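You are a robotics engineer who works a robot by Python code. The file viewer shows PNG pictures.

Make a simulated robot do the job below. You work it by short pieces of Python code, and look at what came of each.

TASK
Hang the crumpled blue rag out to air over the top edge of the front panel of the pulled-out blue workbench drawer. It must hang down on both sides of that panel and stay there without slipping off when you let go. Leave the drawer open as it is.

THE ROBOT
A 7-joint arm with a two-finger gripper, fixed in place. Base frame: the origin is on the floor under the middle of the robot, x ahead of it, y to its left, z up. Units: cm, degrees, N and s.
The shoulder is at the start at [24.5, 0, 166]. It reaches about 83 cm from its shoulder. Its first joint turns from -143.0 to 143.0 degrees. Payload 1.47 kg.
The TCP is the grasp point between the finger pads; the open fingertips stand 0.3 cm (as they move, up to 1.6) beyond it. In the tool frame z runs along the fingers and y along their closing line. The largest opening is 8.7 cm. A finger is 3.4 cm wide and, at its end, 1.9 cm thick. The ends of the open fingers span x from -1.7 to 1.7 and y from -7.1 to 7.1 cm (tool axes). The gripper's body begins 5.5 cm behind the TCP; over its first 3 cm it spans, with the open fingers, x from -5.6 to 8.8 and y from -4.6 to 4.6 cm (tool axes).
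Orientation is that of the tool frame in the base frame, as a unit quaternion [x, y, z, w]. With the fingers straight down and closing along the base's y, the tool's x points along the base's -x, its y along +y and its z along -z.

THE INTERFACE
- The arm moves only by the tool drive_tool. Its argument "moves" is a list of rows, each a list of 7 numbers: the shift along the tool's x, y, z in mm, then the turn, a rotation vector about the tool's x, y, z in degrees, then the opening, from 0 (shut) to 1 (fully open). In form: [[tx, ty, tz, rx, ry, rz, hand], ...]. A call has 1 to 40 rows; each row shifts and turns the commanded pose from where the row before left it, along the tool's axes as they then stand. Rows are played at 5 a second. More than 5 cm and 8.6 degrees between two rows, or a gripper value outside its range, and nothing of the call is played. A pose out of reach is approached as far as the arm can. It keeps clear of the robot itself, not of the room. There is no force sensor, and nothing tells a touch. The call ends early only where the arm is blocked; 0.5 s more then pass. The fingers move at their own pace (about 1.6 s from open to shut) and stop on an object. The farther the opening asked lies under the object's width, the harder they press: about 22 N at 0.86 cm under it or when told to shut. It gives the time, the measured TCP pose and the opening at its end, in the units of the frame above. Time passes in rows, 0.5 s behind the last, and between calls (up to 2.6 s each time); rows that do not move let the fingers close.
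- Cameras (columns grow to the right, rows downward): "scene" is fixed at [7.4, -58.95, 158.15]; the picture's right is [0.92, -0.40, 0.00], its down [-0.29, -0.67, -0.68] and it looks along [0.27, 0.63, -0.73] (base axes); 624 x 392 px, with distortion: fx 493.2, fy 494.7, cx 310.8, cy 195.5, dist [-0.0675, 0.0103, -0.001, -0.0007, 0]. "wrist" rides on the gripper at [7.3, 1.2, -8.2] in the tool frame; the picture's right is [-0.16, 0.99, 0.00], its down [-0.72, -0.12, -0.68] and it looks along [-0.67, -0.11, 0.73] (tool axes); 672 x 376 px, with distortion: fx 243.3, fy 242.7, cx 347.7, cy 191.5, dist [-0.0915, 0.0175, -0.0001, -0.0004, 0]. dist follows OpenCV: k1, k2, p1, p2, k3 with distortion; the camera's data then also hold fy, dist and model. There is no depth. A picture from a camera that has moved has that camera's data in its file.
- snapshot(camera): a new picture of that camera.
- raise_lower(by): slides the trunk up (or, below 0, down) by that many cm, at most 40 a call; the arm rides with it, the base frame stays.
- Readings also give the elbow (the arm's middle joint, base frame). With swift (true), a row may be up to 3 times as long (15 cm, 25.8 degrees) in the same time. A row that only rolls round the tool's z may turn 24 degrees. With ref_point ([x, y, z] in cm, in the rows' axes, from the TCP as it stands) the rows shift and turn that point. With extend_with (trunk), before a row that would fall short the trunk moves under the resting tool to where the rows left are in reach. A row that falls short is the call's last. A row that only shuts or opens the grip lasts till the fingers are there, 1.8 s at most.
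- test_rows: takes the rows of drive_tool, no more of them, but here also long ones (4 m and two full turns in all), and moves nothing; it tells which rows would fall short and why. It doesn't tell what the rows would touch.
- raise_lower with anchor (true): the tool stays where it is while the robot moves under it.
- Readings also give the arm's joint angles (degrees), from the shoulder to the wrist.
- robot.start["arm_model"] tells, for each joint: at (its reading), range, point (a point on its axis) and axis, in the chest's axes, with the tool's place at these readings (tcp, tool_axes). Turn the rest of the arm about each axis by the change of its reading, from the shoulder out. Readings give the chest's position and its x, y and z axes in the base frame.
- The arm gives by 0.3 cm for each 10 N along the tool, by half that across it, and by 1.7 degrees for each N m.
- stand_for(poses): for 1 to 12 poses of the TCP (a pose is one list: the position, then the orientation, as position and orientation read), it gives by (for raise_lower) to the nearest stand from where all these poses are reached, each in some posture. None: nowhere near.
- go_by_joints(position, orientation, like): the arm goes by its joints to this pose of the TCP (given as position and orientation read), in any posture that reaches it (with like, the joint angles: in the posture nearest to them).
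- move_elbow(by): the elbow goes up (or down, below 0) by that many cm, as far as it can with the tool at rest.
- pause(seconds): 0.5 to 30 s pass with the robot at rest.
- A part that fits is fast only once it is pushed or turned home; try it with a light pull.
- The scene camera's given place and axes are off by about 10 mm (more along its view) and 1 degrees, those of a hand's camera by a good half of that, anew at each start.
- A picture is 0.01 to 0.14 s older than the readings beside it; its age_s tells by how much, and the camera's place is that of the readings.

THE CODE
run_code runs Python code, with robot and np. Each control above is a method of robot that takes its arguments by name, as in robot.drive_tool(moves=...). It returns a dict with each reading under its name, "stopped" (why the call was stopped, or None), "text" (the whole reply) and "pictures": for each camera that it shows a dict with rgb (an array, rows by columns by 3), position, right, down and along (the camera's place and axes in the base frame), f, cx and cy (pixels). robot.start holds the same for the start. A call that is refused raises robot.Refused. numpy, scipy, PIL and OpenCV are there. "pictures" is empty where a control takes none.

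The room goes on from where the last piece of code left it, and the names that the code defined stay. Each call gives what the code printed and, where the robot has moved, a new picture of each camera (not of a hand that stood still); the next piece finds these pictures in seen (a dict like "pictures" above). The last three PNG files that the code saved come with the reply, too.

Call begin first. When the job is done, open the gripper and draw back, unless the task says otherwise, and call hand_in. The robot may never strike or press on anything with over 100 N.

Request:
begin()

```text
The code runs in /workdir/runs/start0.
time_s: 0.0
position: [43.08, -5.19, 112.34]
orientation: [0.0, 1.0, 0.001, 0.0]
width: 8.7
joint angles: [6.7, -4.5, -21.3, 36.7, -48.2, -39.3, -46.6]
elbow: [31.69, 6.32, 130.8]
trunk travel left (down, up): [-95.0, 29.0]
chest position: [0.07, -0.04, 157.5]
chest axes: [[1.0, -0.0002, 0.0], [0.0002, 1.0, 0.0], [0.0, 0.0, 1.0]]
at 0 s; pictures: scene, wrist
```

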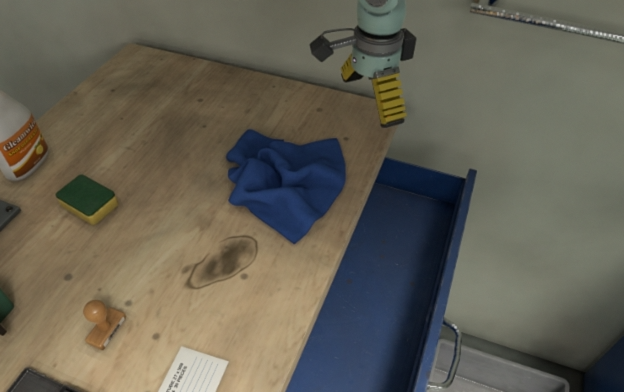

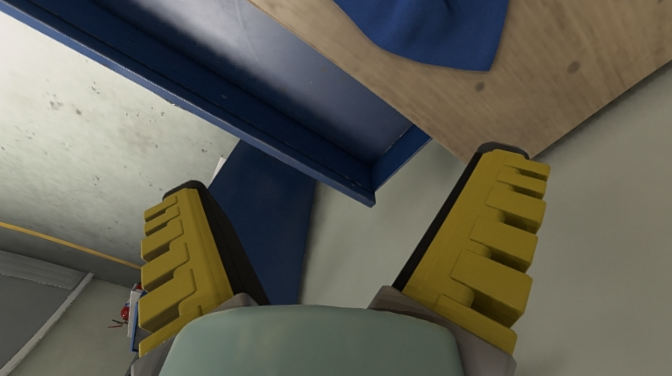

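```python
import numpy as np, cv2
from PIL import Image
s=robot.start
for k,v in s.items():
    if k!='pictures': print(k,v)
for c,p in s['pictures'].items():
    print(c,{k:v for k,v in p.items() if k!='rgb'})
    Image.fromarray(p['rgb']).resize((p['rgb'].shape[1]*2,p['rgb'].shape[0]*2),Image.LANCZOS).save(c+'0.png')
```

```text
stopped None
text time_s: 0.0
position: [43.08, -5.19, 112.34]
orientation: [0.0, 1.0, 0.001, 0.0]
width: 8.7
joint angles: [6.7, -4.5, -21.3, 36.7, -48.2, -39.3, -46.6]
elbow: [31.69, 6.32, 130.8]
trunk travel left (down, up): [-95.0, 29.0]
chest position: [0.07, -0.04, 157.5]
chest axes: [[1.0, -0.0002, 0.0], [0.0002, 1.0, 0.0], [0.0, 0.0, 1.0]]
time_s 0.0
position [43.08, -5.19, 112.34]
orientation [0.0, 1.0, 0.001, 0.0]
width 8.7
joint angles [6.7, -4.5, -21.3, 36.7, -48.2, -39.3, -46.6]
elbow [31.69, 6.32, 130.8]
trunk travel left (down, up) [-95.0, 29.0]
chest position [0.07, -0.04, 157.5]
chest axes [[1.0, -0.0002, 0.0], [0.0002, 1.0, 0.0], [0.0, 0.0, 1.0]]
arm_model {'at': [6.73, -4.53, -21.31, 36.67, -48.22, -39.34, -46.55], 'range': [[-141.0, 141.0], [-24.0, 37.0], [-36.0, 36.0], [-17.0, 37.0], [-164.0, 164.0], [-39.0, 39.0], [-172.0, 172.0]], 'point': [[24.5, 0.0, 8.5], [23.4, 0.13, -9.32], [21.48, 2.07, -18.14], [32.04, 6.42, -26.76], [34.89, 3.41, -24.56], [43.02, -5.19, -26.86], [43.01, -5.18, -32.86]], 'axis': [[0.0, 0.0, -1.0], [-0.3514, -2.9793, 0.0], [-1.9307, 0.2277, 0.4695], [-0.9762, -2.849, -2.6325], [0.6074, -0.6413, 0.4688], [-2.179, -2.062, 0.0026], [-0.0015, 0.0003, -1.0]], 'slides': [False, False, False, False, False, False, False], 'tcp': [43.0, -5.18, -45.1], 'tool_axes': [[-1.0, 0.0005, 0.0015], [0.0005, 1.0, 0.0003], [-0.0015, 0.0003, -1.0]]}
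scene {'position': array([  7.4 , -58.95, 158.15]), 'right': array([ 0.9165, -0.4001,  0.    ]), 'down': array([-0.2917, -0.6681, -0.6846]), 'along': array([ 0.2739,  0.6274, -0.729 ]), 'f': 493.2, 'cx': 310.8, 'cy': 195.5, 'fy': 494.7, 'dist': array([-0.0675,  0.0103, -0.001 , -0.0007,  0.    ]), 'model': 'radial', 'age_s': 0.095}
wrist {'position': array([ 35.79,  -3.9 , 120.7 ]), 'right': array([ 0.158 ,  0.9874, -0.0011]), 'down': array([ 0.7236, -0.1151,  0.6805]), 'along': array([ 0.6718, -0.1082, -0.7327]), 'f': 243.3, 'cx': 347.7, 'cy': 191.5, 'fy': 242.7, 'dist': array([-0.0915,  0.0175, -0.0001, -0.0004,  0.    ]), 'model': 'radial', 'age_s': 0.023}
at 0 s; pictures: scene0.png, wrist0.png
```

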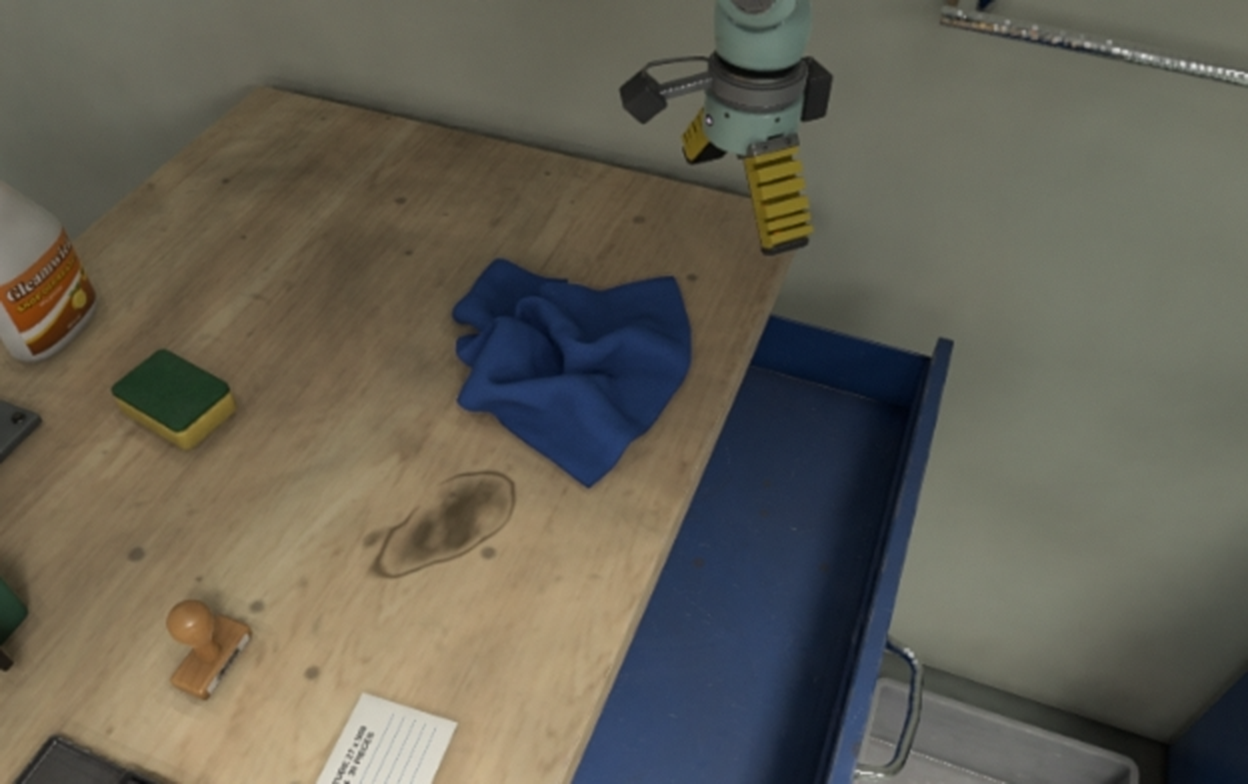

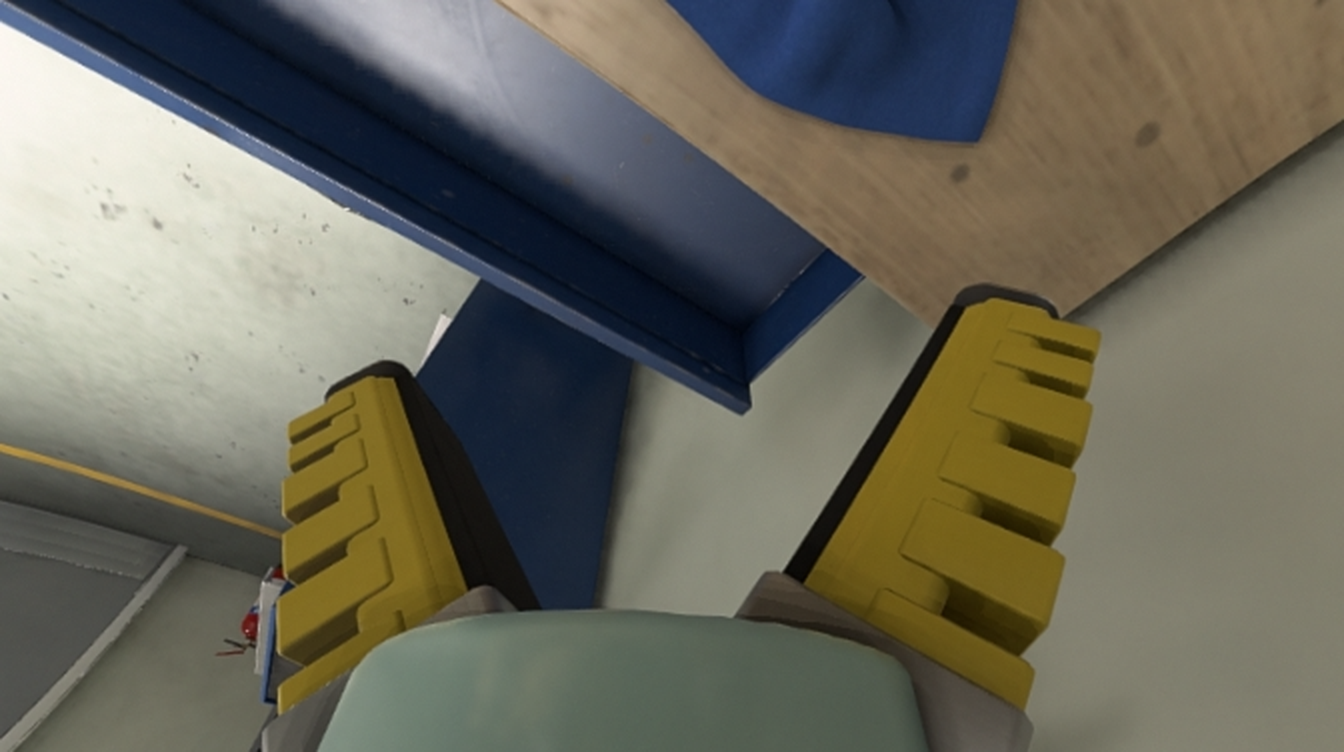

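```python
from scipy.spatial.transform import Rotation as R
def KD(p): return np.array([[p['f'],0,p['cx']],[0,p['fy'],p['cy']],[0,0,1.]]),np.array(p['dist'],float)
def ray(p,uv):
    K,D=KD(p)
    n=cv2.undistortPointsIter(np.array([[uv]],float),K,D,None,None,(3,100,1e-9))[0,0]
    d=n[0]*np.array(p['right'])+n[1]*np.array(p['down'])+np.array(p['along'])
    return np.array(p['position'],float),d/np.linalg.norm(d)
def tri(*obs):
    A=np.zeros((3,3));b=np.zeros(3);rs=[]
    for p,uv in obs:
        o,d=ray(p,uv);M=np.eye(3)-np.outer(d,d);A+=M;b+=M@o;rs.append((o,M))
    x=np.linalg.solve(A,b)
    return x.round(2),[round(float(np.linalg.norm(M@(x-o))),2) for o,M in rs]
def onz(p,uv,z):
    o,d=ray(p,uv);return (o+d*(z-o[2])/d[2]).round(2)
def proj(p,X):
    K,D=KD(p);X=np.atleast_2d(np.array(X,float))-np.array(p['position'])
    C=np.stack([X@p['right'],X@p['down'],X@p['along']],1)
    return cv2.projectPoints(C,np.zeros(3),np.zeros(3),K,D)[0][:,0]
S0=s['pictures']['scene'];W0=s['pictures']['wrist']
h=lambda a,b:((a-.5)/2,(b-.5)/2)
for n,a,b in [('panel corner',(952,341),(744,414)),('rag corner',(676,278),(978,141)),('knot',(692,277),(960,174)),('knot2',(639,219),(1147,134)),('inner top',(931,357),(749,381)),('inner bottom',(909,407),(745,325))]:
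    print(n,tri((S0,h(*a)),(W0,h(*b))))
```

```text
panel corner (array([69.24, -4.89, 87.88]), [0.99, 0.99])
rag corner (array([45.48, 11.66, 90.67]), [0.97, 0.97])
knot (array([46.79, 10.36, 91.59]), [1.12, 1.12])
knot2 (array([46.77, 23.77, 89.3 ]), [1.05, 1.05])
inner top (array([67.96, -3.98, 84.95]), [0.82, 0.82])
inner bottom (array([67.45, -3.61, 76.61]), [0.66, 0.66])
at 0 s; pictures: none, as the robot has not moved
```

```python
for n,a,z in [('panel far',(945,342),87.5),('panel near',(843,783),87.5),('bench corner',(795,225),90.5),('bench near',(580,770),90.5),('bench back',(265,87),90.5),
 ('rag1',(676,278),90.5),('rag2',(590,486),90.5),('rag3',(500,260),91),('rag4',(460,403),91),('rag5',(690,360),91),('ragmid',(560,350),93),('bottle',(45,340),90.5),('sponge',(175,415),90.5),('handle',(918,665),83)]:
    print(n,onz(S0,h(*a),z))
help(robot.drive_tool)
print([m for m in dir(robot) if not m.startswith('_')])
```

```text
panel far [67.52 -5.14 87.5 ]
panel near [ 33.09 -40.11  87.5 ]
bench corner [60.83 14.92 90.5 ]
bench near [ 15.68 -32.66  90.5 ]
bench back [11.14 70.   90.5 ]
rag1 [44.59 12.01 90.5 ]
rag2 [25.81 -9.85 90.5 ]
rag3 [28.36 21.68 91.  ]
rag4 [18.3  3.5 91. ]
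rag5 [4.028e+01 3.000e-02 9.100e+01]
ragmid [28.65  4.37 93.  ]
bottle [-17.86  29.12  90.5 ]
sponge [-6.57 13.17 90.5 ]
handle [ 45.82 -32.93  83.  ]
Help on function call in module __main__:

call(**given)

['Refused', 'start']
at 0 s; pictures: none, as the robot has not moved
```

```python
state=dict(s)
def cur(): return np.array(state['position'],float),R.from_quat(state['orientation'])
def down(yaw,tilt=0,tilt_az=0):
    # fingers down, closing line turned by yaw from base y; fingers tilted toward azimuth tilt_az
    r=R.from_euler('z',yaw,degrees=True)*R.from_quat([0,1,0,0])
    a=np.radians(tilt_az); ax=np.cross([0,0,-1],[np.cos(a),np.sin(a),0])
    return R.from_rotvec(ax*np.radians(tilt))*r
def rows_to(wps,hand,step=2.0,astep=6.0,start=None):
    p,r=start if start is not None else cur()
    rows=[]
    for w in wps:
        P=np.array(w[0],float);Q=w[1] if w[1] is not None else r
        rv=(r.inv()*Q).as_rotvec()
        n=max(1,int(np.ceil(max(np.linalg.norm(P-p)/step,np.degrees(np.linalg.norm(rv))/astep))))
        d=(P-p)/n
        for i in range(n):
            rows.append([*(r.inv().apply(d)*10),*np.degrees(rv/n),hand])
            r=r*R.from_rotvec(rv/n)
        p=P
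    return [[float(x) for x in q] for q in rows]
def upd(o):
    global last
    last=o
    for k in o:
        if k not in('pictures','text') : state[k]=o[k]
def show():
    print('t',state['time_s'],'pos',state['position'],'q',state['orientation'],'w',state['width'],'j',state['joint angles'],'elbow',state['elbow'],'chest',state['chest position'],'stopped',state.get('stopped'))
def go(wps,hand,step=2.0,astep=6.0,**kw):
    rows=rows_to(wps,hand,step,astep)
    for i in range(0,len(rows),40):
        o=robot.drive_tool(moves=rows[i:i+40],**kw);upd(o)
        if o['stopped']: print(o['text']);break
    show();return o
def test(wps,hand=1,step=10,astep=20,start=None):
    rows=rows_to(wps,hand,step,astep,start)
    o=robot.test_rows(moves=rows);print(o['text'])
for P,Q in [([30,4,92],down(0)),([30,4,125],down(0)),([50,-22,120],down(0)),([50,-22,90],down(0)),([30,4,115],down(0,30,180)),([30,4,115],down(45)),([30,4,115],down(-45))]:
    print(P,Q.as_quat().round(2));test([(P,Q)])
    print(robot.stand_for(poses=[[*P,*Q.as_quat()]])['text'])
```

```text
[30, 4, 92] [0. 1. 0. 0.]
would fall short: row 2, 3 (row 2: the arm would meet the robot's body; short by 7.6 cm and 0.0 degrees; another posture of the arm reaches the last pose; with extend_with the robot looks for a place from which the rows are in reach)
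by: 0.0
[30, 4, 125] [0. 1. 0. 0.]
would fall short: row 1, 2, 3 (row 1: joint 4, 6 at its end (1 is at the shoulder); short by 6.8 cm and 0.0 degrees; the last pose is in reach with the trunk moved by 25.0 cm; with extend_with the robot looks for a place from which the rows are in reach)
by: None
[50, -22, 120] [0. 1. 0. 0.]
every row is in reach
by: 0.0
[50, -22, 90] [0. 1. 0. 0.]
would fall short: row 3 (row 3: the arm is stretched; short by 4.4 cm and 0.0 degrees; the last pose is in reach with the trunk moved by -10.0 cm; with extend_with the robot looks for a place from which the rows are in reach)
by: -20.0
[30, 4, 115] [ 0.    0.97  0.   -0.26]
would fall short: row 1, 2 (row 1: joint 3, 4 at its end (1 is at the shoulder); short by 4.2 cm and 7.0 degrees; another posture of the arm reaches the last pose; with extend_with the robot looks for a place from which the rows are in reach)
by: 0.0
[30, 4, 115] [-0.38  0.92  0.    0.  ]
would fall short: row 1, 2, 3 (row 1: joint 3, 4 at its end (1 is at the shoulder); short by 4.5 cm and 13.0 degrees; the last pose is in reach with the trunk moved by 15.0 cm; with extend_with the robot looks for a place from which the rows are in reach)
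by: 20.0
[30, 4, 115] [0.38 0.92 0.   0.  ]
would fall short: row 1, 2, 3 (row 1: joint 3, 4 at its end (1 is at the shoulder); short by 4.5 cm and 13.0 degrees; the last pose is in reach with the trunk moved by 15.0 cm; with extend_with the robot looks for a place from which the rows are in reach)
by: 20.0
at 0 s; pictures: scene, wrist
```

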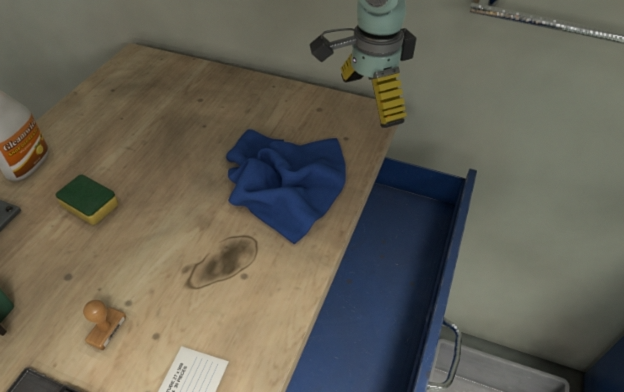

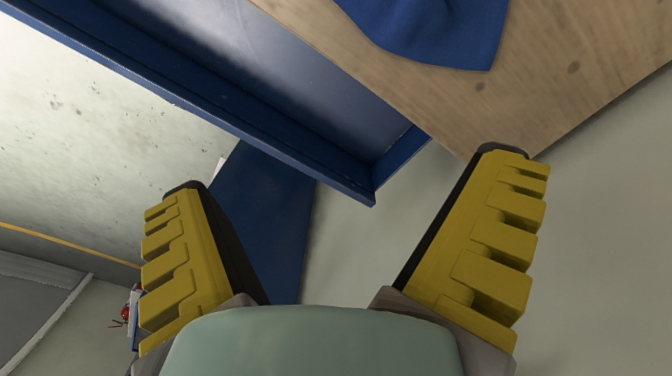

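```python
views=[W0]
def snap(name=None,cam='wrist',sc=2):
    o=robot.snapshot(camera=cam);p=o['pictures'][cam]
    if cam=='wrist': views.append(p); print('view',len(views)-1)
    if name: Image.fromarray(p['rgb']).resize((int(p['rgb'].shape[1]*sc),int(p['rgb'].shape[0]*sc)),Image.LANCZOS).save(name+'.png')
    return p
o=robot.raise_lower(by=8);upd(o);show()
test([([48,-14,120],down(0)),([48,-14,120],down(60)),([48,-14,120],down(120))])
```

```text
t 2.1 pos [43.03, -5.13, 120.4] q [0.0, 1.0, 0.001, 0.0] w 8.7 j [6.8, -4.6, -21.3, 36.6, -48.1, -39.3, -46.4] elbow [32.25, 6.42, 138.78] chest [-0.0, 0.0, 165.56] stopped None
every row is in reach
at 2 s; pictures: scene, wrist
```

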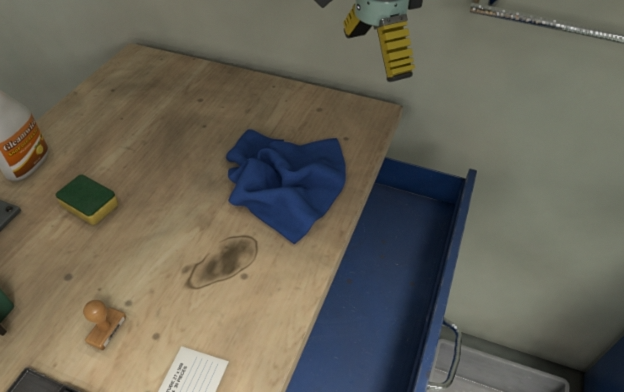

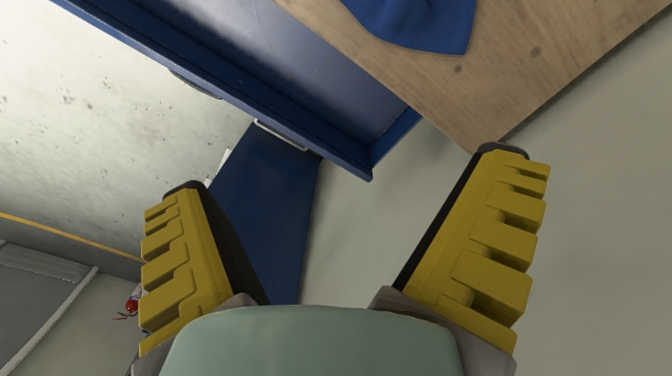

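```python
snap()
go([([48,-14,120],down(0))],1,step=3);snap('v2')
go([([48,-14,120],down(60))],1,astep=8);snap('v3')
go([([48,-14,120],down(120))],1,astep=8);snap('v4')
```

```text
view 1
t 3.5 pos [47.94, -14.08, 119.97] q [0.0, 1.0, 0.001, -0.001] w 8.7 j [43.0, 0.7, -27.9, 28.9, -59.4, -35.4, -64.7] elbow [41.11, 0.6, 141.11] chest [-0.04, -0.08, 165.58] stopped None
view 2
t 5.6 pos [48.01, -13.99, 120.08] q [-0.502, 0.865, -0.004, 0.002] w 8.7 j [43.1, 0.5, -28.3, 28.8, -59.7, -34.9, -125.1] elbow [41.15, 0.78, 141.24] chest [0.05, -0.11, 165.49] stopped None
view 3
t 7.7 pos [48.16, -13.88, 119.68] q [0.864, -0.503, -0.002, 0.001] w 8.7 j [35.2, 0.9, -16.4, 30.1, -37.8, -39.2, -173.0] elbow [38.52, -0.95, 138.23] chest [0.05, -0.11, 165.5] stopped None
view 4
at 8 s; pictures: scene, wrist, v2.png, v3.png, v4.png
```

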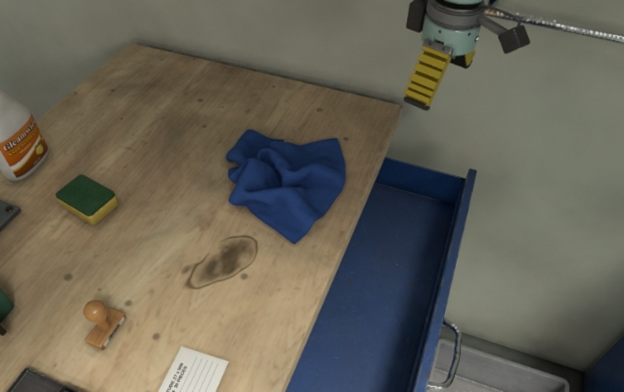

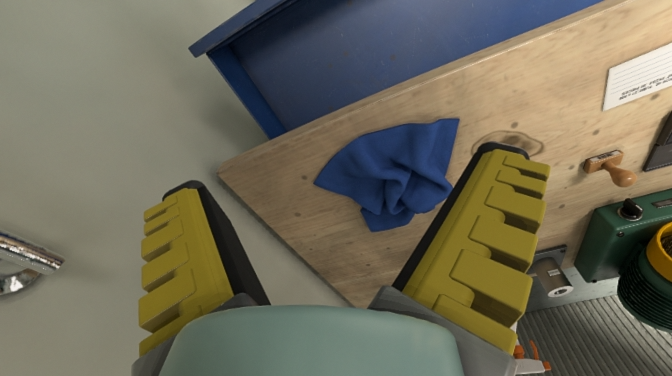

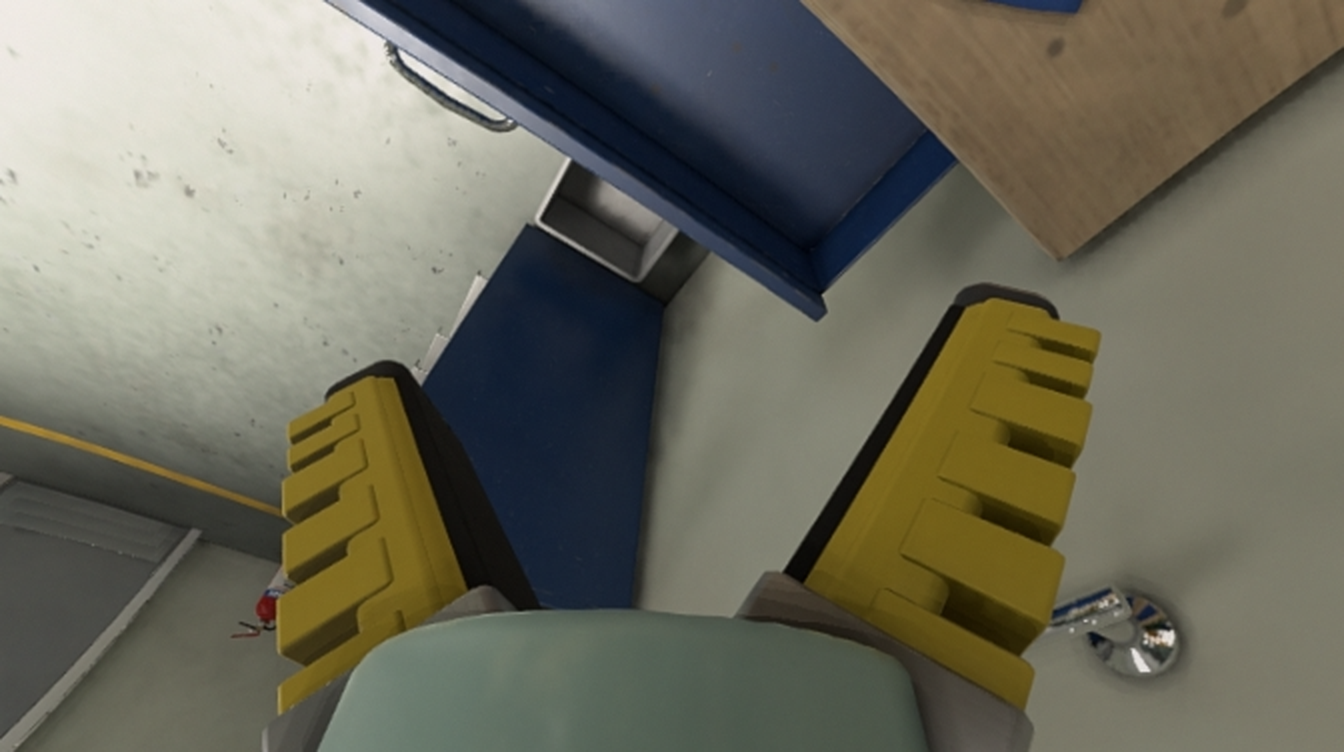

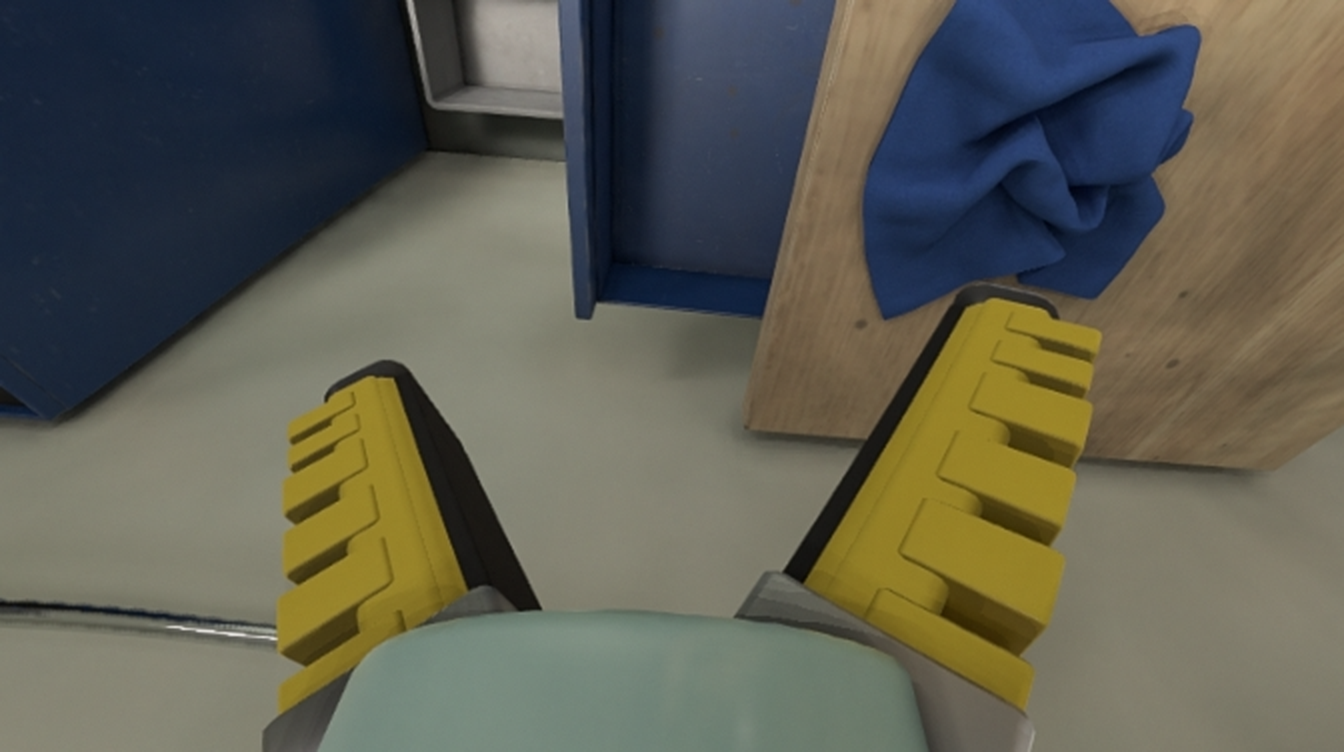

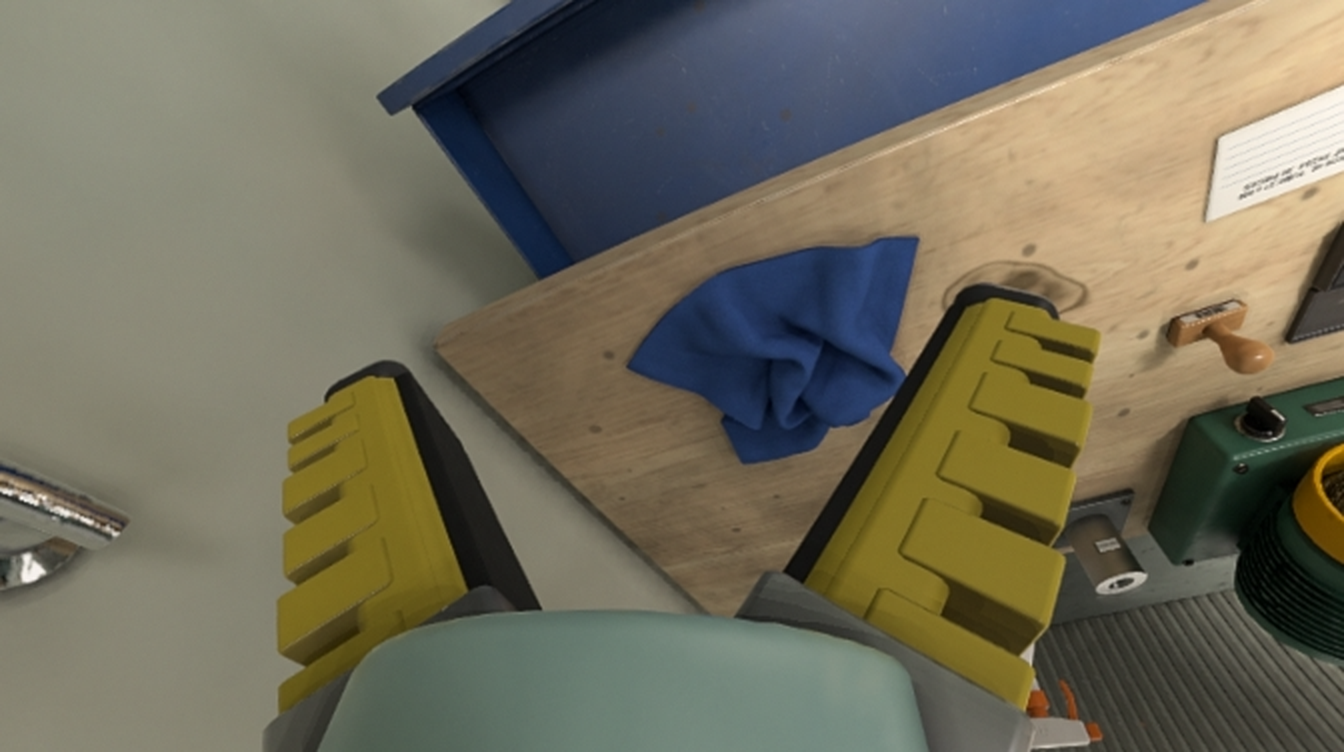

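```python
from scipy.optimize import least_squares
obs={
'A':{0:(960,174),2:(1055,47),3:(860,324),4:(609,355),'s':(692,277)},
'B':{0:(1147,134),4:(595,429),'s':(639,219)},
'rag1':{0:(978,141),2:(1078,12),3:(885,320),4:(627,367),'s':(676,277)},
'rag2':{4:(918,238),'s':(590,487)},
'bench':{2:(1062,260),3:(745,428),4:(435,345)},
'pout':{0:(742,414),2:(817,321),3:(577,318),4:(377,97),'s':(952,341)},
'pin':{0:(751,406),2:(827,312),3:(591,319),4:(391,114),'s':(939,338)},
'floorc':{0:(745,327),2:(811,249),3:(611,262),4:(462,82),'s':(909,407)},
'C':{4:(1029,250),'s':(488,553)},
'D':{4:(1192,264),'s':(312,673)},
'E':{4:(1123,412),'s':(137,554)},
'P1':{4:(1207,221),'s':(364,694)},
'P2':{4:(1218,138),'s':(457,722)},
'F':{3:(1184,295),4:(775,503),'s':(408,253)},
'G':{3:(1173,365),4:(737,529),'s':(400,201)},
}
def corr(p,x):
    M=np.stack([p['right'],p['down'],p['along']],1)
    q=dict(p);q['position']=np.array(p['position'])+M@x[:3]
    M2=M@R.from_rotvec(np.radians(x[3:6])).as_matrix()
    q['right'],q['down'],q['along']=M2.T
    return q
def ba(obs,flat=('A','B','C','D','E','F','G','P1','P2')):
    names=list(obs)
    cam=lambda k: S0 if k=='s' else views[k]
    X0=np.array([tri(*[(cam(k),h(*uv)) for k,uv in obs[n].items()])[0] for n in names])
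    def res(x):
        r=[];X=x[13:].reshape(-1,3)
        for i,n in enumerate(names):
            for k,uv in obs[n].items():
                c=corr(cam(k),x[6:12] if k=='s' else x[:6])
                r+=list((proj(c,X[i])[0]-h(*uv))/0.7)
            if n in flat: r.append((X[i,2]-x[12])/0.05)
        r+=list(x[:3]/0.4)+list(x[3:6]/0.5)+list(x[6:9]/[0.8,0.8,1.3])+list(x[9:12]/0.8)
        return np.array(r)
    o=least_squares(res,np.r_[np.zeros(12),90,X0.ravel()],loss='soft_l1')
    x=o.x;print('wrist',x[:6].round(2),'scene',x[6:12].round(2),'table',x[12].round(2),'rms',np.sqrt(np.mean(o.fun**2)).round(2))
    print('sd table',np.sqrt(np.linalg.inv(o.jac.T@o.jac)[12,12]))
    pts=dict(zip(names,x[13:].reshape(-1,3)))
    for n in names: print(n,pts[n].round(2))
    return x[:6],x[6:12],x[12],pts
cw,cs,ZT,pts=ba(obs)
Sc=corr(S0,cs)
```

```text
wrist [ 0.58 -0.06  0.04  0.45 -0.74 -0.1 ] scene [ 0.94 -0.25 -0.68 -0.11  0.52  0.07] table 90.42 rms 0.91
sd table 0.49346585249856034
A [48.17 10.78 90.42]
B [47.1  22.15 90.42]
rag1 [46.13 11.32 90.94]
rag2 [ 27.26 -10.69  90.69]
bench [65.4  16.38 89.91]
pout [71.76 -5.   86.09]
pin [70.69 -4.   86.11]
floorc [69.81 -3.81 74.23]
C [ 17.07 -13.41  90.41]
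D [  1.3  -18.41  90.41]
E [-9.97 -1.97 90.42]
P1 [  4.43 -21.71  90.44]
P2 [ 10.16 -26.53  90.43]
F [21.5  27.17 90.42]
G [23.18 36.7  90.42]
at 8 s; pictures: none, as the robot has not moved
```

```python
test([([44,-10,116],down(45)),([40,-4,110],down(45)),([38,1,103],down(45))])
go([([46,-12,118],down(45))],1,astep=8)
go([([40,-5,110],down(45))],1);snap('v5')
for n,a in [('panel near out',(853,783)),('panel near in',(830,783))]:
    print(n,onz(Sc,h(*a),86.1))
```

```text
every row is in reach
t 10.2 pos [45.84, -12.24, 118.21] q [-0.381, 0.924, 0.002, 0.0] w 8.7 j [41.7, -1.7, -29.6, 29.7, -60.2, -33.3, -111.4] elbow [39.54, 2.43, 140.65] chest [0.05, -0.11, 165.51] stopped None
t 12.1 pos [39.98, -4.86, 109.83] q [-0.384, 0.923, 0.0, 0.0] w 8.7 j [44.1, -8.9, -27.6, 28.0, -48.8, -25.6, -107.6] elbow [33.27, 8.5, 137.67] chest [-0.1, 0.01, 165.33] stopped None
view 5
panel near out [ 35.76 -40.98  86.1 ]
panel near in [ 34.19 -40.26  86.1 ]
at 12 s; pictures: scene, wrist, v5.png
```

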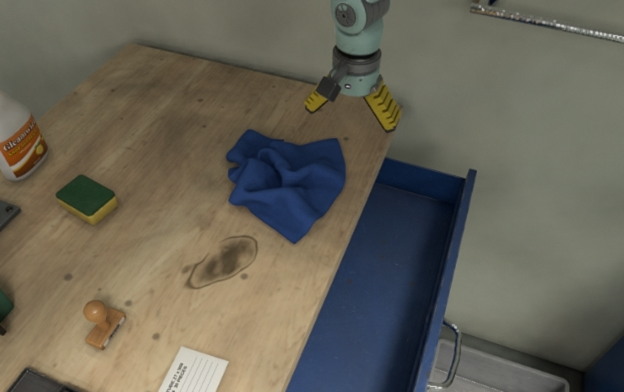

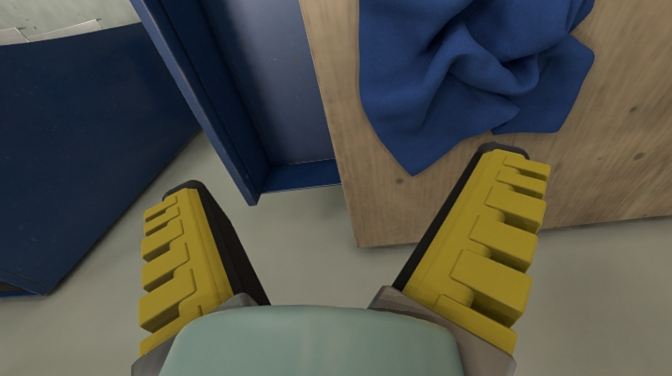

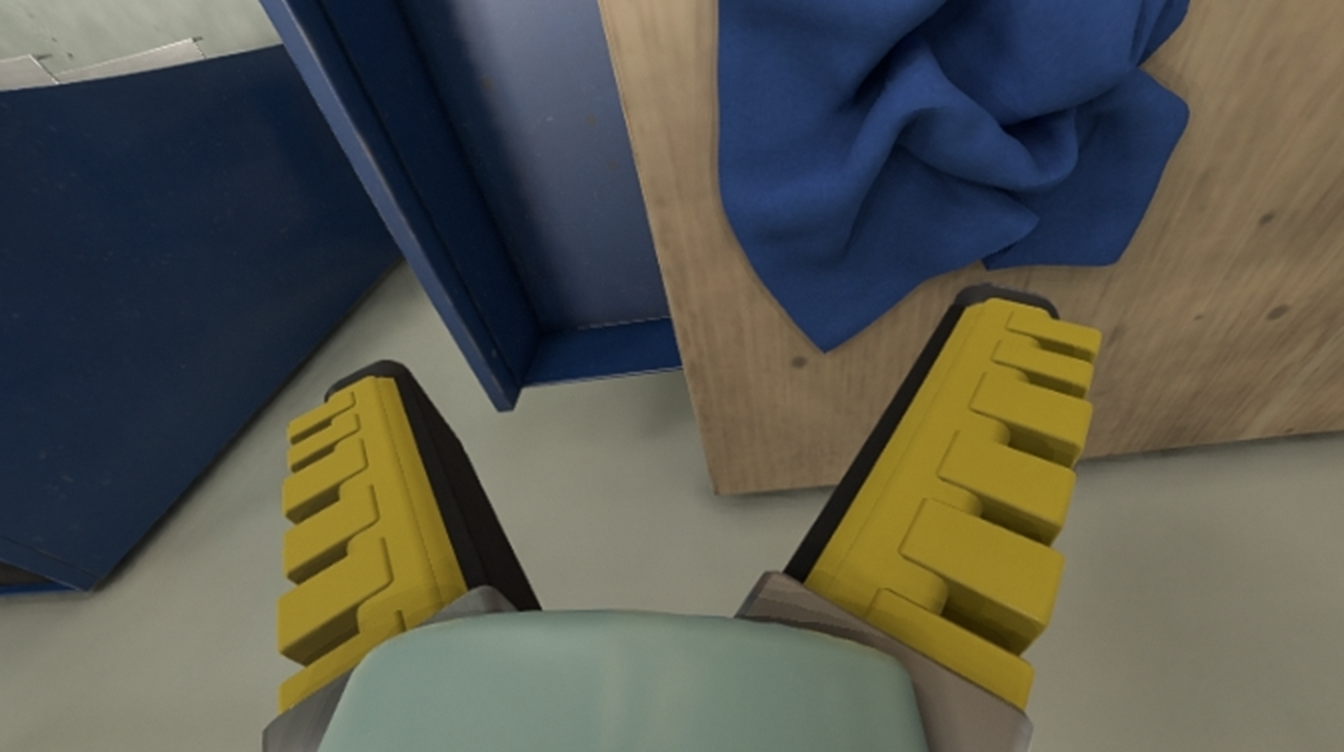

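```python
O=np.array([71.2,-4.5,0]);U=np.array([-1,-1,0])/2**.5;N=np.array([1,-1,0])/2**.5
def P(u,n,z): return O+u*U+n*N+np.array([0,0,z])
def un(X): X=np.array(X)-O; return np.array([X@U,X@N,X[2]]).round(2)
print(un(state['position']),un(pts['rag1']),un(pts['rag2']),un(pts['bench']))
test([(P(32,-24,106),down(45))])
go([(P(32,-24,106),down(45))],1);snap('v6')
sc=[snap(cam='scene')]
fv=[]
for hd in (0.6,0.3,0.0):
    upd(robot.drive_tool(moves=[[0,0,0,0,0,0,hd]]));show()
    fv.append(snap());sc.append(snap(cam='scene'))
c=proj(Sc,state['position'])[0];print(c)
x,y=int(c[0]),int(c[1])
im=np.hstack([q['rgb'][y-60:y+30,x-55:x+55] for q in sc]);Image.fromarray(im).resize((im.shape[1]*4,im.shape[0]*4),Image.LANCZOS).save('f.png')
im=np.vstack([q['rgb'][100:330,150:550] for q in fv]);Image.fromarray(im).resize((im.shape[1]*2,im.shape[0]*2),Image.LANCZOS).save('fw.png')
```

```text
[ 22.33 -21.82 109.83] [  6.54 -28.91  90.94] [ 35.45 -26.69  90.69] [-10.66 -18.87  89.91]
every row is in reach
t 13.7 pos [31.63, -10.37, 106.22] q [-0.385, 0.923, 0.001, 0.001] w 8.7 j [70.4, -9.6, -9.8, 27.5, -17.4, -26.8, -122.2] elbow [28.23, 4.77, 133.07] chest [-0.1, 0.01, 165.37] stopped None
view 6
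t 14.6 pos [31.66, -10.44, 106.33] q [-0.385, 0.923, -0.001, -0.002] w 5.37 j [70.0, -9.6, -10.0, 27.6, -17.9, -26.7, -122.0] elbow [27.88, 4.37, 133.02] chest [-0.1, 0.01, 165.37] stopped None
view 7
t 15.6 pos [31.66, -10.44, 106.33] q [-0.385, 0.923, -0.001, -0.002] w 2.8 j [70.0, -9.6, -10.0, 27.6, -17.9, -26.7, -122.0] elbow [27.88, 4.37, 133.02] chest [-0.1, 0.01, 165.37] stopped None
view 8
t 16.6 pos [31.66, -10.44, 106.33] q [-0.385, 0.923, -0.001, -0.002] w 0.0 j [70.0, -9.6, -10.0, 27.6, -17.9, -26.7, -122.0] elbow [27.88, 4.37, 133.02] chest [-0.1, 0.01, 165.37] stopped None
view 9
[318.5866537  169.93271253]
at 17 s; pictures: scene, wrist, v6.png, f.png, fw.png
```

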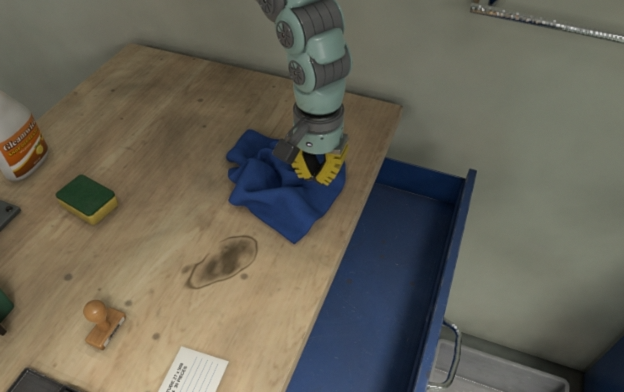

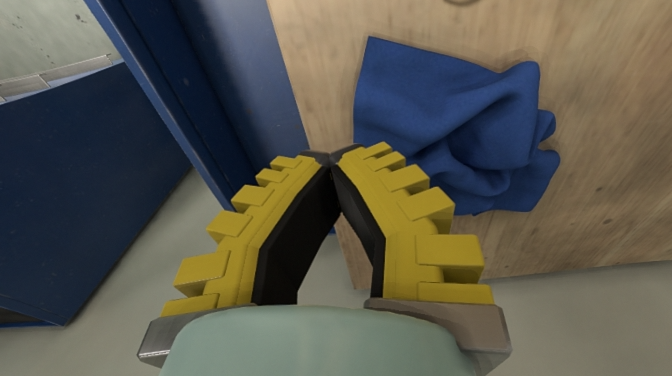

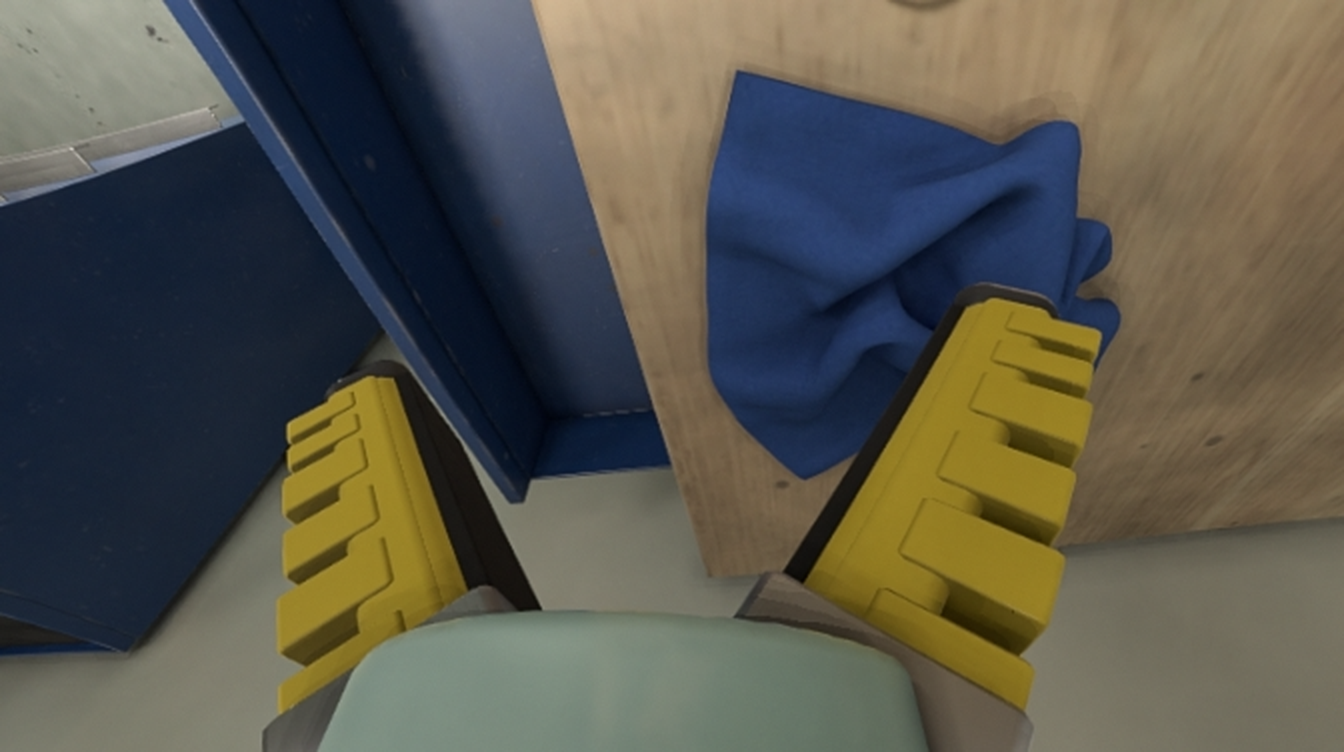

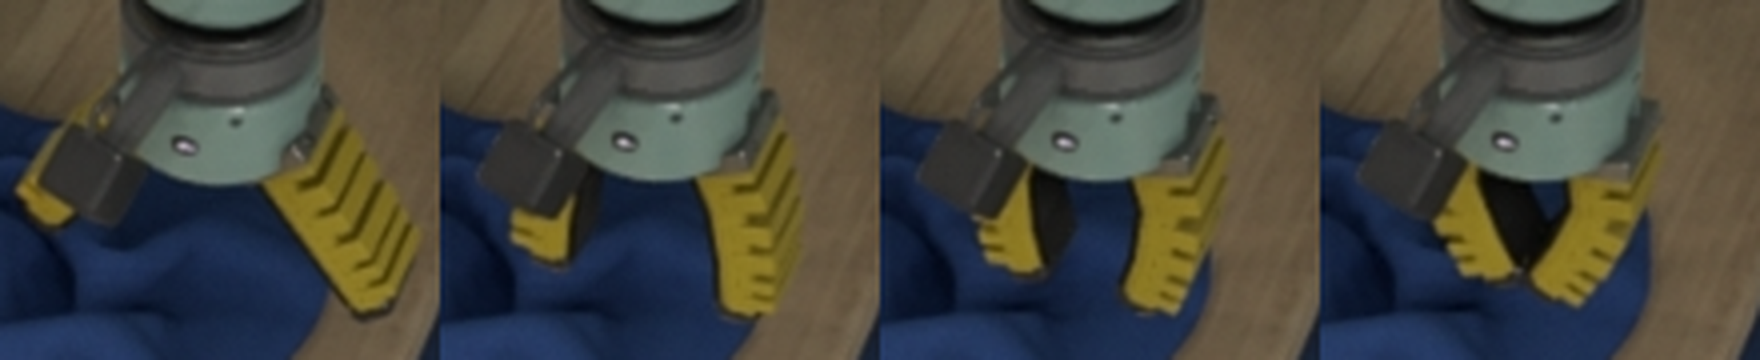

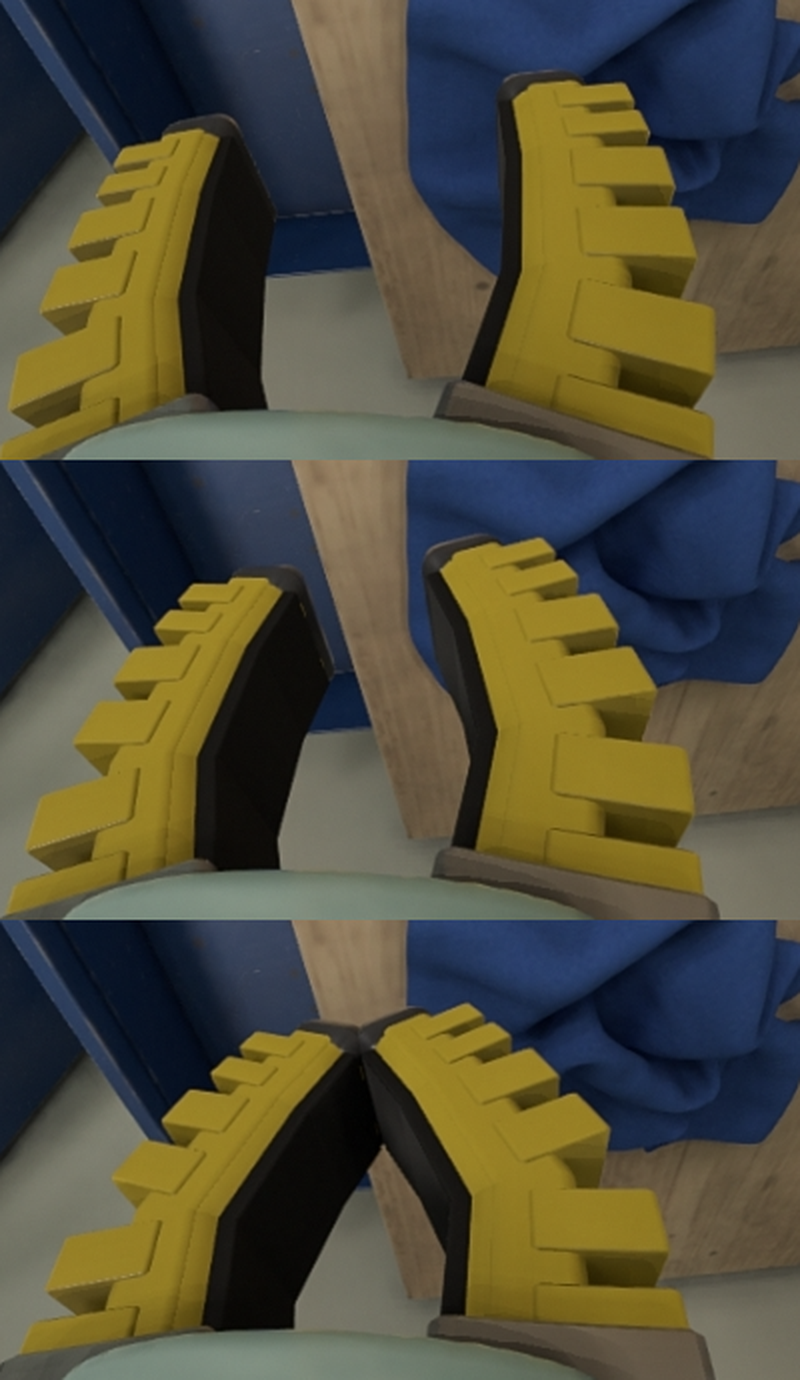

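```python
obs['A'].update({5:(798,361),6:(782,484)})
obs['rag1'].update({5:(825,352),6:(805,479)})
obs['rag2'].update({6:(737,70)})
obs['bench'].update({5:(716,494),6:(709,576)})
obs['pout'].update({5:(499,411),6:(510,503)})
obs['pin'].update({5:(513,409),6:(523,501)})
obs['floorc'].update({5:(541,335),6:(549,419)})
obs['F'].update({5:(1267,218),6:(1197,377)})
obs['G'].update({5:(1275,312),6:(1213,441)})
cw,cs,ZT,pts=ba(obs);Sc=corr(S0,cs)
from PIL import ImageDraw
def ortho(p,z,ur=(-5,50),nr=(-55,10),k=14,gain=1.5):
    uu,nn=np.meshgrid(np.arange(ur[0],ur[1],1/k),np.arange(nr[0],nr[1],1/k),indexing='ij')
    X=O+uu[...,None]*U+nn[...,None]*N+np.array([0,0,z])
    q=proj(p,X.reshape(-1,3)).reshape(*uu.shape,2).astype(np.float32)
    im=cv2.remap(p['rgb'],q[...,0],q[...,1],cv2.INTER_CUBIC)
    im=Image.fromarray(np.clip(im*gain,0,255).astype(np.uint8));d=ImageDraw.Draw(im)
    for a in range(ur[0],ur[1],5):
        for b in range(nr[0],nr[1],5):
            x,y=(b-nr[0])*k,(a-ur[0])*k;d.ellipse([x-1.5,y-1.5,x+1.5,y+1.5],fill='red')
        d.text((2,(a-ur[0])*k),str(a),fill='white')
    for b in range(nr[0],nr[1],5): d.text(((b-nr[0])*k,2),str(b),fill='white')
    return im
ortho(corr(views[9],cw),91).save('o1.png');ortho(Sc,91).save('o2.png')
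for n in pts: print(n,un(pts[n]))
```

```text
wrist [ 0.61  0.13  0.17  0.63 -0.55 -0.53] scene [ 1.17 -0.26  0.28 -0.06  0.5  -0.31] table 90.81 rms 0.94
sd table 0.4436762034518443
A [47.99 10.52 90.8 ]
B [46.87 21.78 90.81]
rag1 [46.   11.13 91.19]
rag2 [ 27.5  -10.88  91.1 ]
bench [64.78 15.85 90.66]
pout [71.54 -4.84 86.37]
pin [70.53 -3.84 86.3 ]
floorc [69.18 -4.07 75.78]
C [ 17.45 -13.63  90.79]
D [  1.96 -18.68  90.79]
E [-9.18 -2.61 90.8 ]
P1 [  5.06 -21.91  90.83]
P2 [ 10.71 -26.63  90.82]
F [21.62 26.21 90.81]
G [23.25 35.58 90.81]
A [  5.79 -27.03  90.8 ]
B [ -1.37 -35.79  90.81]
rag1 [  6.77 -28.87  91.19]
rag2 [ 35.41 -26.39  91.1 ]
bench [ -9.85 -18.93  90.66]
pout [ 0.    0.48 86.37]
pin [ 1.00e-02 -9.50e-01  8.63e+01]
floorc [ 1.12 -1.73 75.78]
C [ 44.47 -31.55  90.79]
D [ 58.99 -38.93  90.79]
E [ 55.5  -58.18  90.8 ]
P1 [ 59.08 -34.46  90.83]
P2 [ 58.42 -27.12  90.82]
F [ 13.34 -56.77  90.81]
G [  5.57 -62.25  90.81]
at 17 s; pictures: o1.png, o2.png
```

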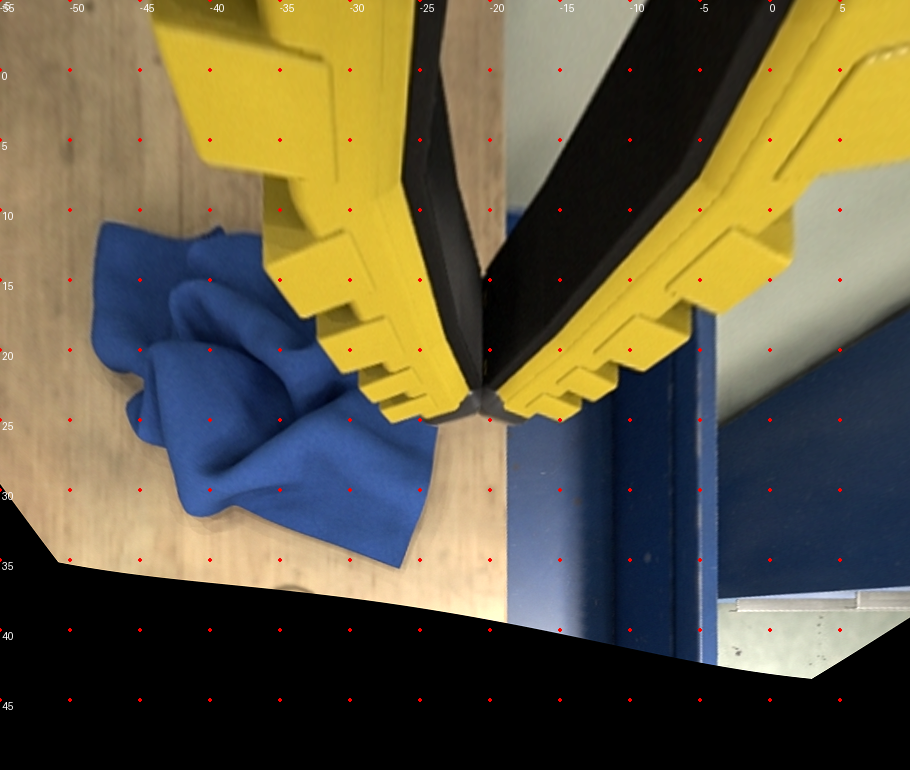

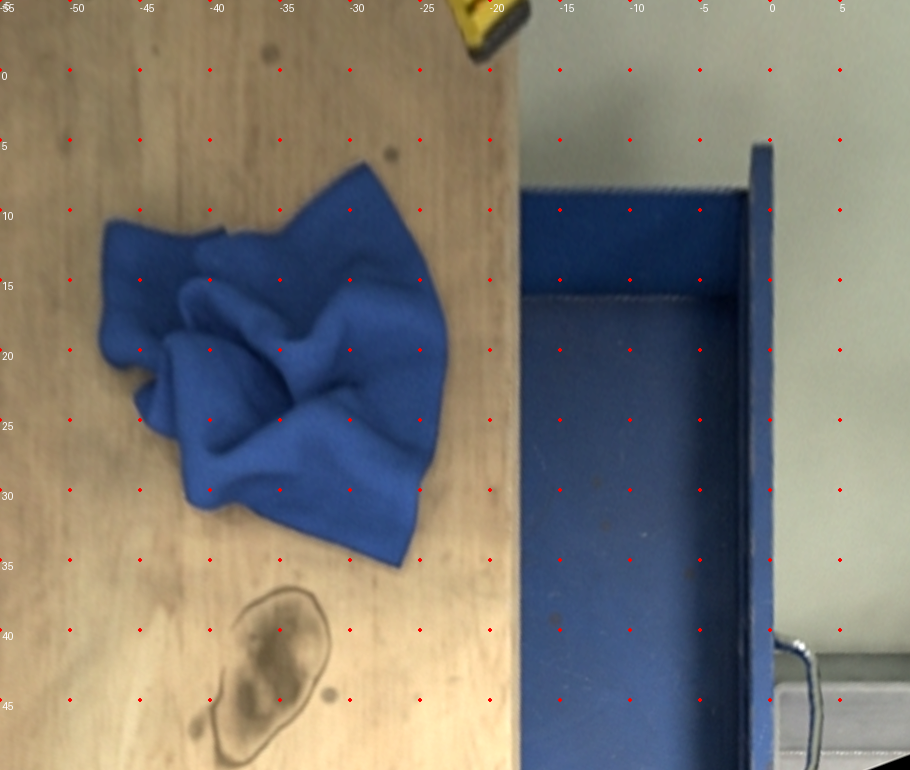

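```python
def sf(L):
    return robot.stand_for(poses=[[*map(float,p),*map(float,q.as_quat())] for p,q in L])['text']
for a,t in [((21,-27,92),0),((20,-22,125),0),((20,-5,120),0),((20,-5,105),0),((20,4,103),0),((20,-10,87),0),((20,10,86),0),((20,10,86),30),((20,15,88),30),((20,17,88),45),((20,12,98),30)]:
    print(a,t,P(*a).round(1),sf([(P(*a),down(45,t,-45))]))
print(sf([(P(21,-27,92),down(45)),(P(20,-5,105),down(45)),(P(20,12,98),down(45,30,-45)),(P(20,15,88),down(45,40,-45))]))
```

```text
(21, -27, 92) 0 [37.3 -0.3 92. ] by: -10.0
(20, -22, 125) 0 [ 41.5  -3.1 125. ] by: 10.0
(20, -5, 120) 0 [ 53.5 -15.1 120. ] by: 0.0
(20, -5, 105) 0 [ 53.5 -15.1 105. ] by: -10.0
(20, 4, 103) 0 [ 59.9 -21.5 103. ] by: -30.0
(20, -10, 87) 0 [ 50.  -11.6  87. ] by: -30.0
(20, 10, 86) 0 [ 64.1 -25.7  86. ] by: -50.0
(20, 10, 86) 30 [ 64.1 -25.7  86. ] by: -40.0
(20, 15, 88) 30 [ 67.7 -29.2  88. ] by: -50.0
(20, 17, 88) 45 [ 69.1 -30.7  88. ] by: -50.0
(20, 12, 98) 30 [ 65.5 -27.1  98. ] by: -30.0
by: None
at 17 s; pictures: scene, wrist
```

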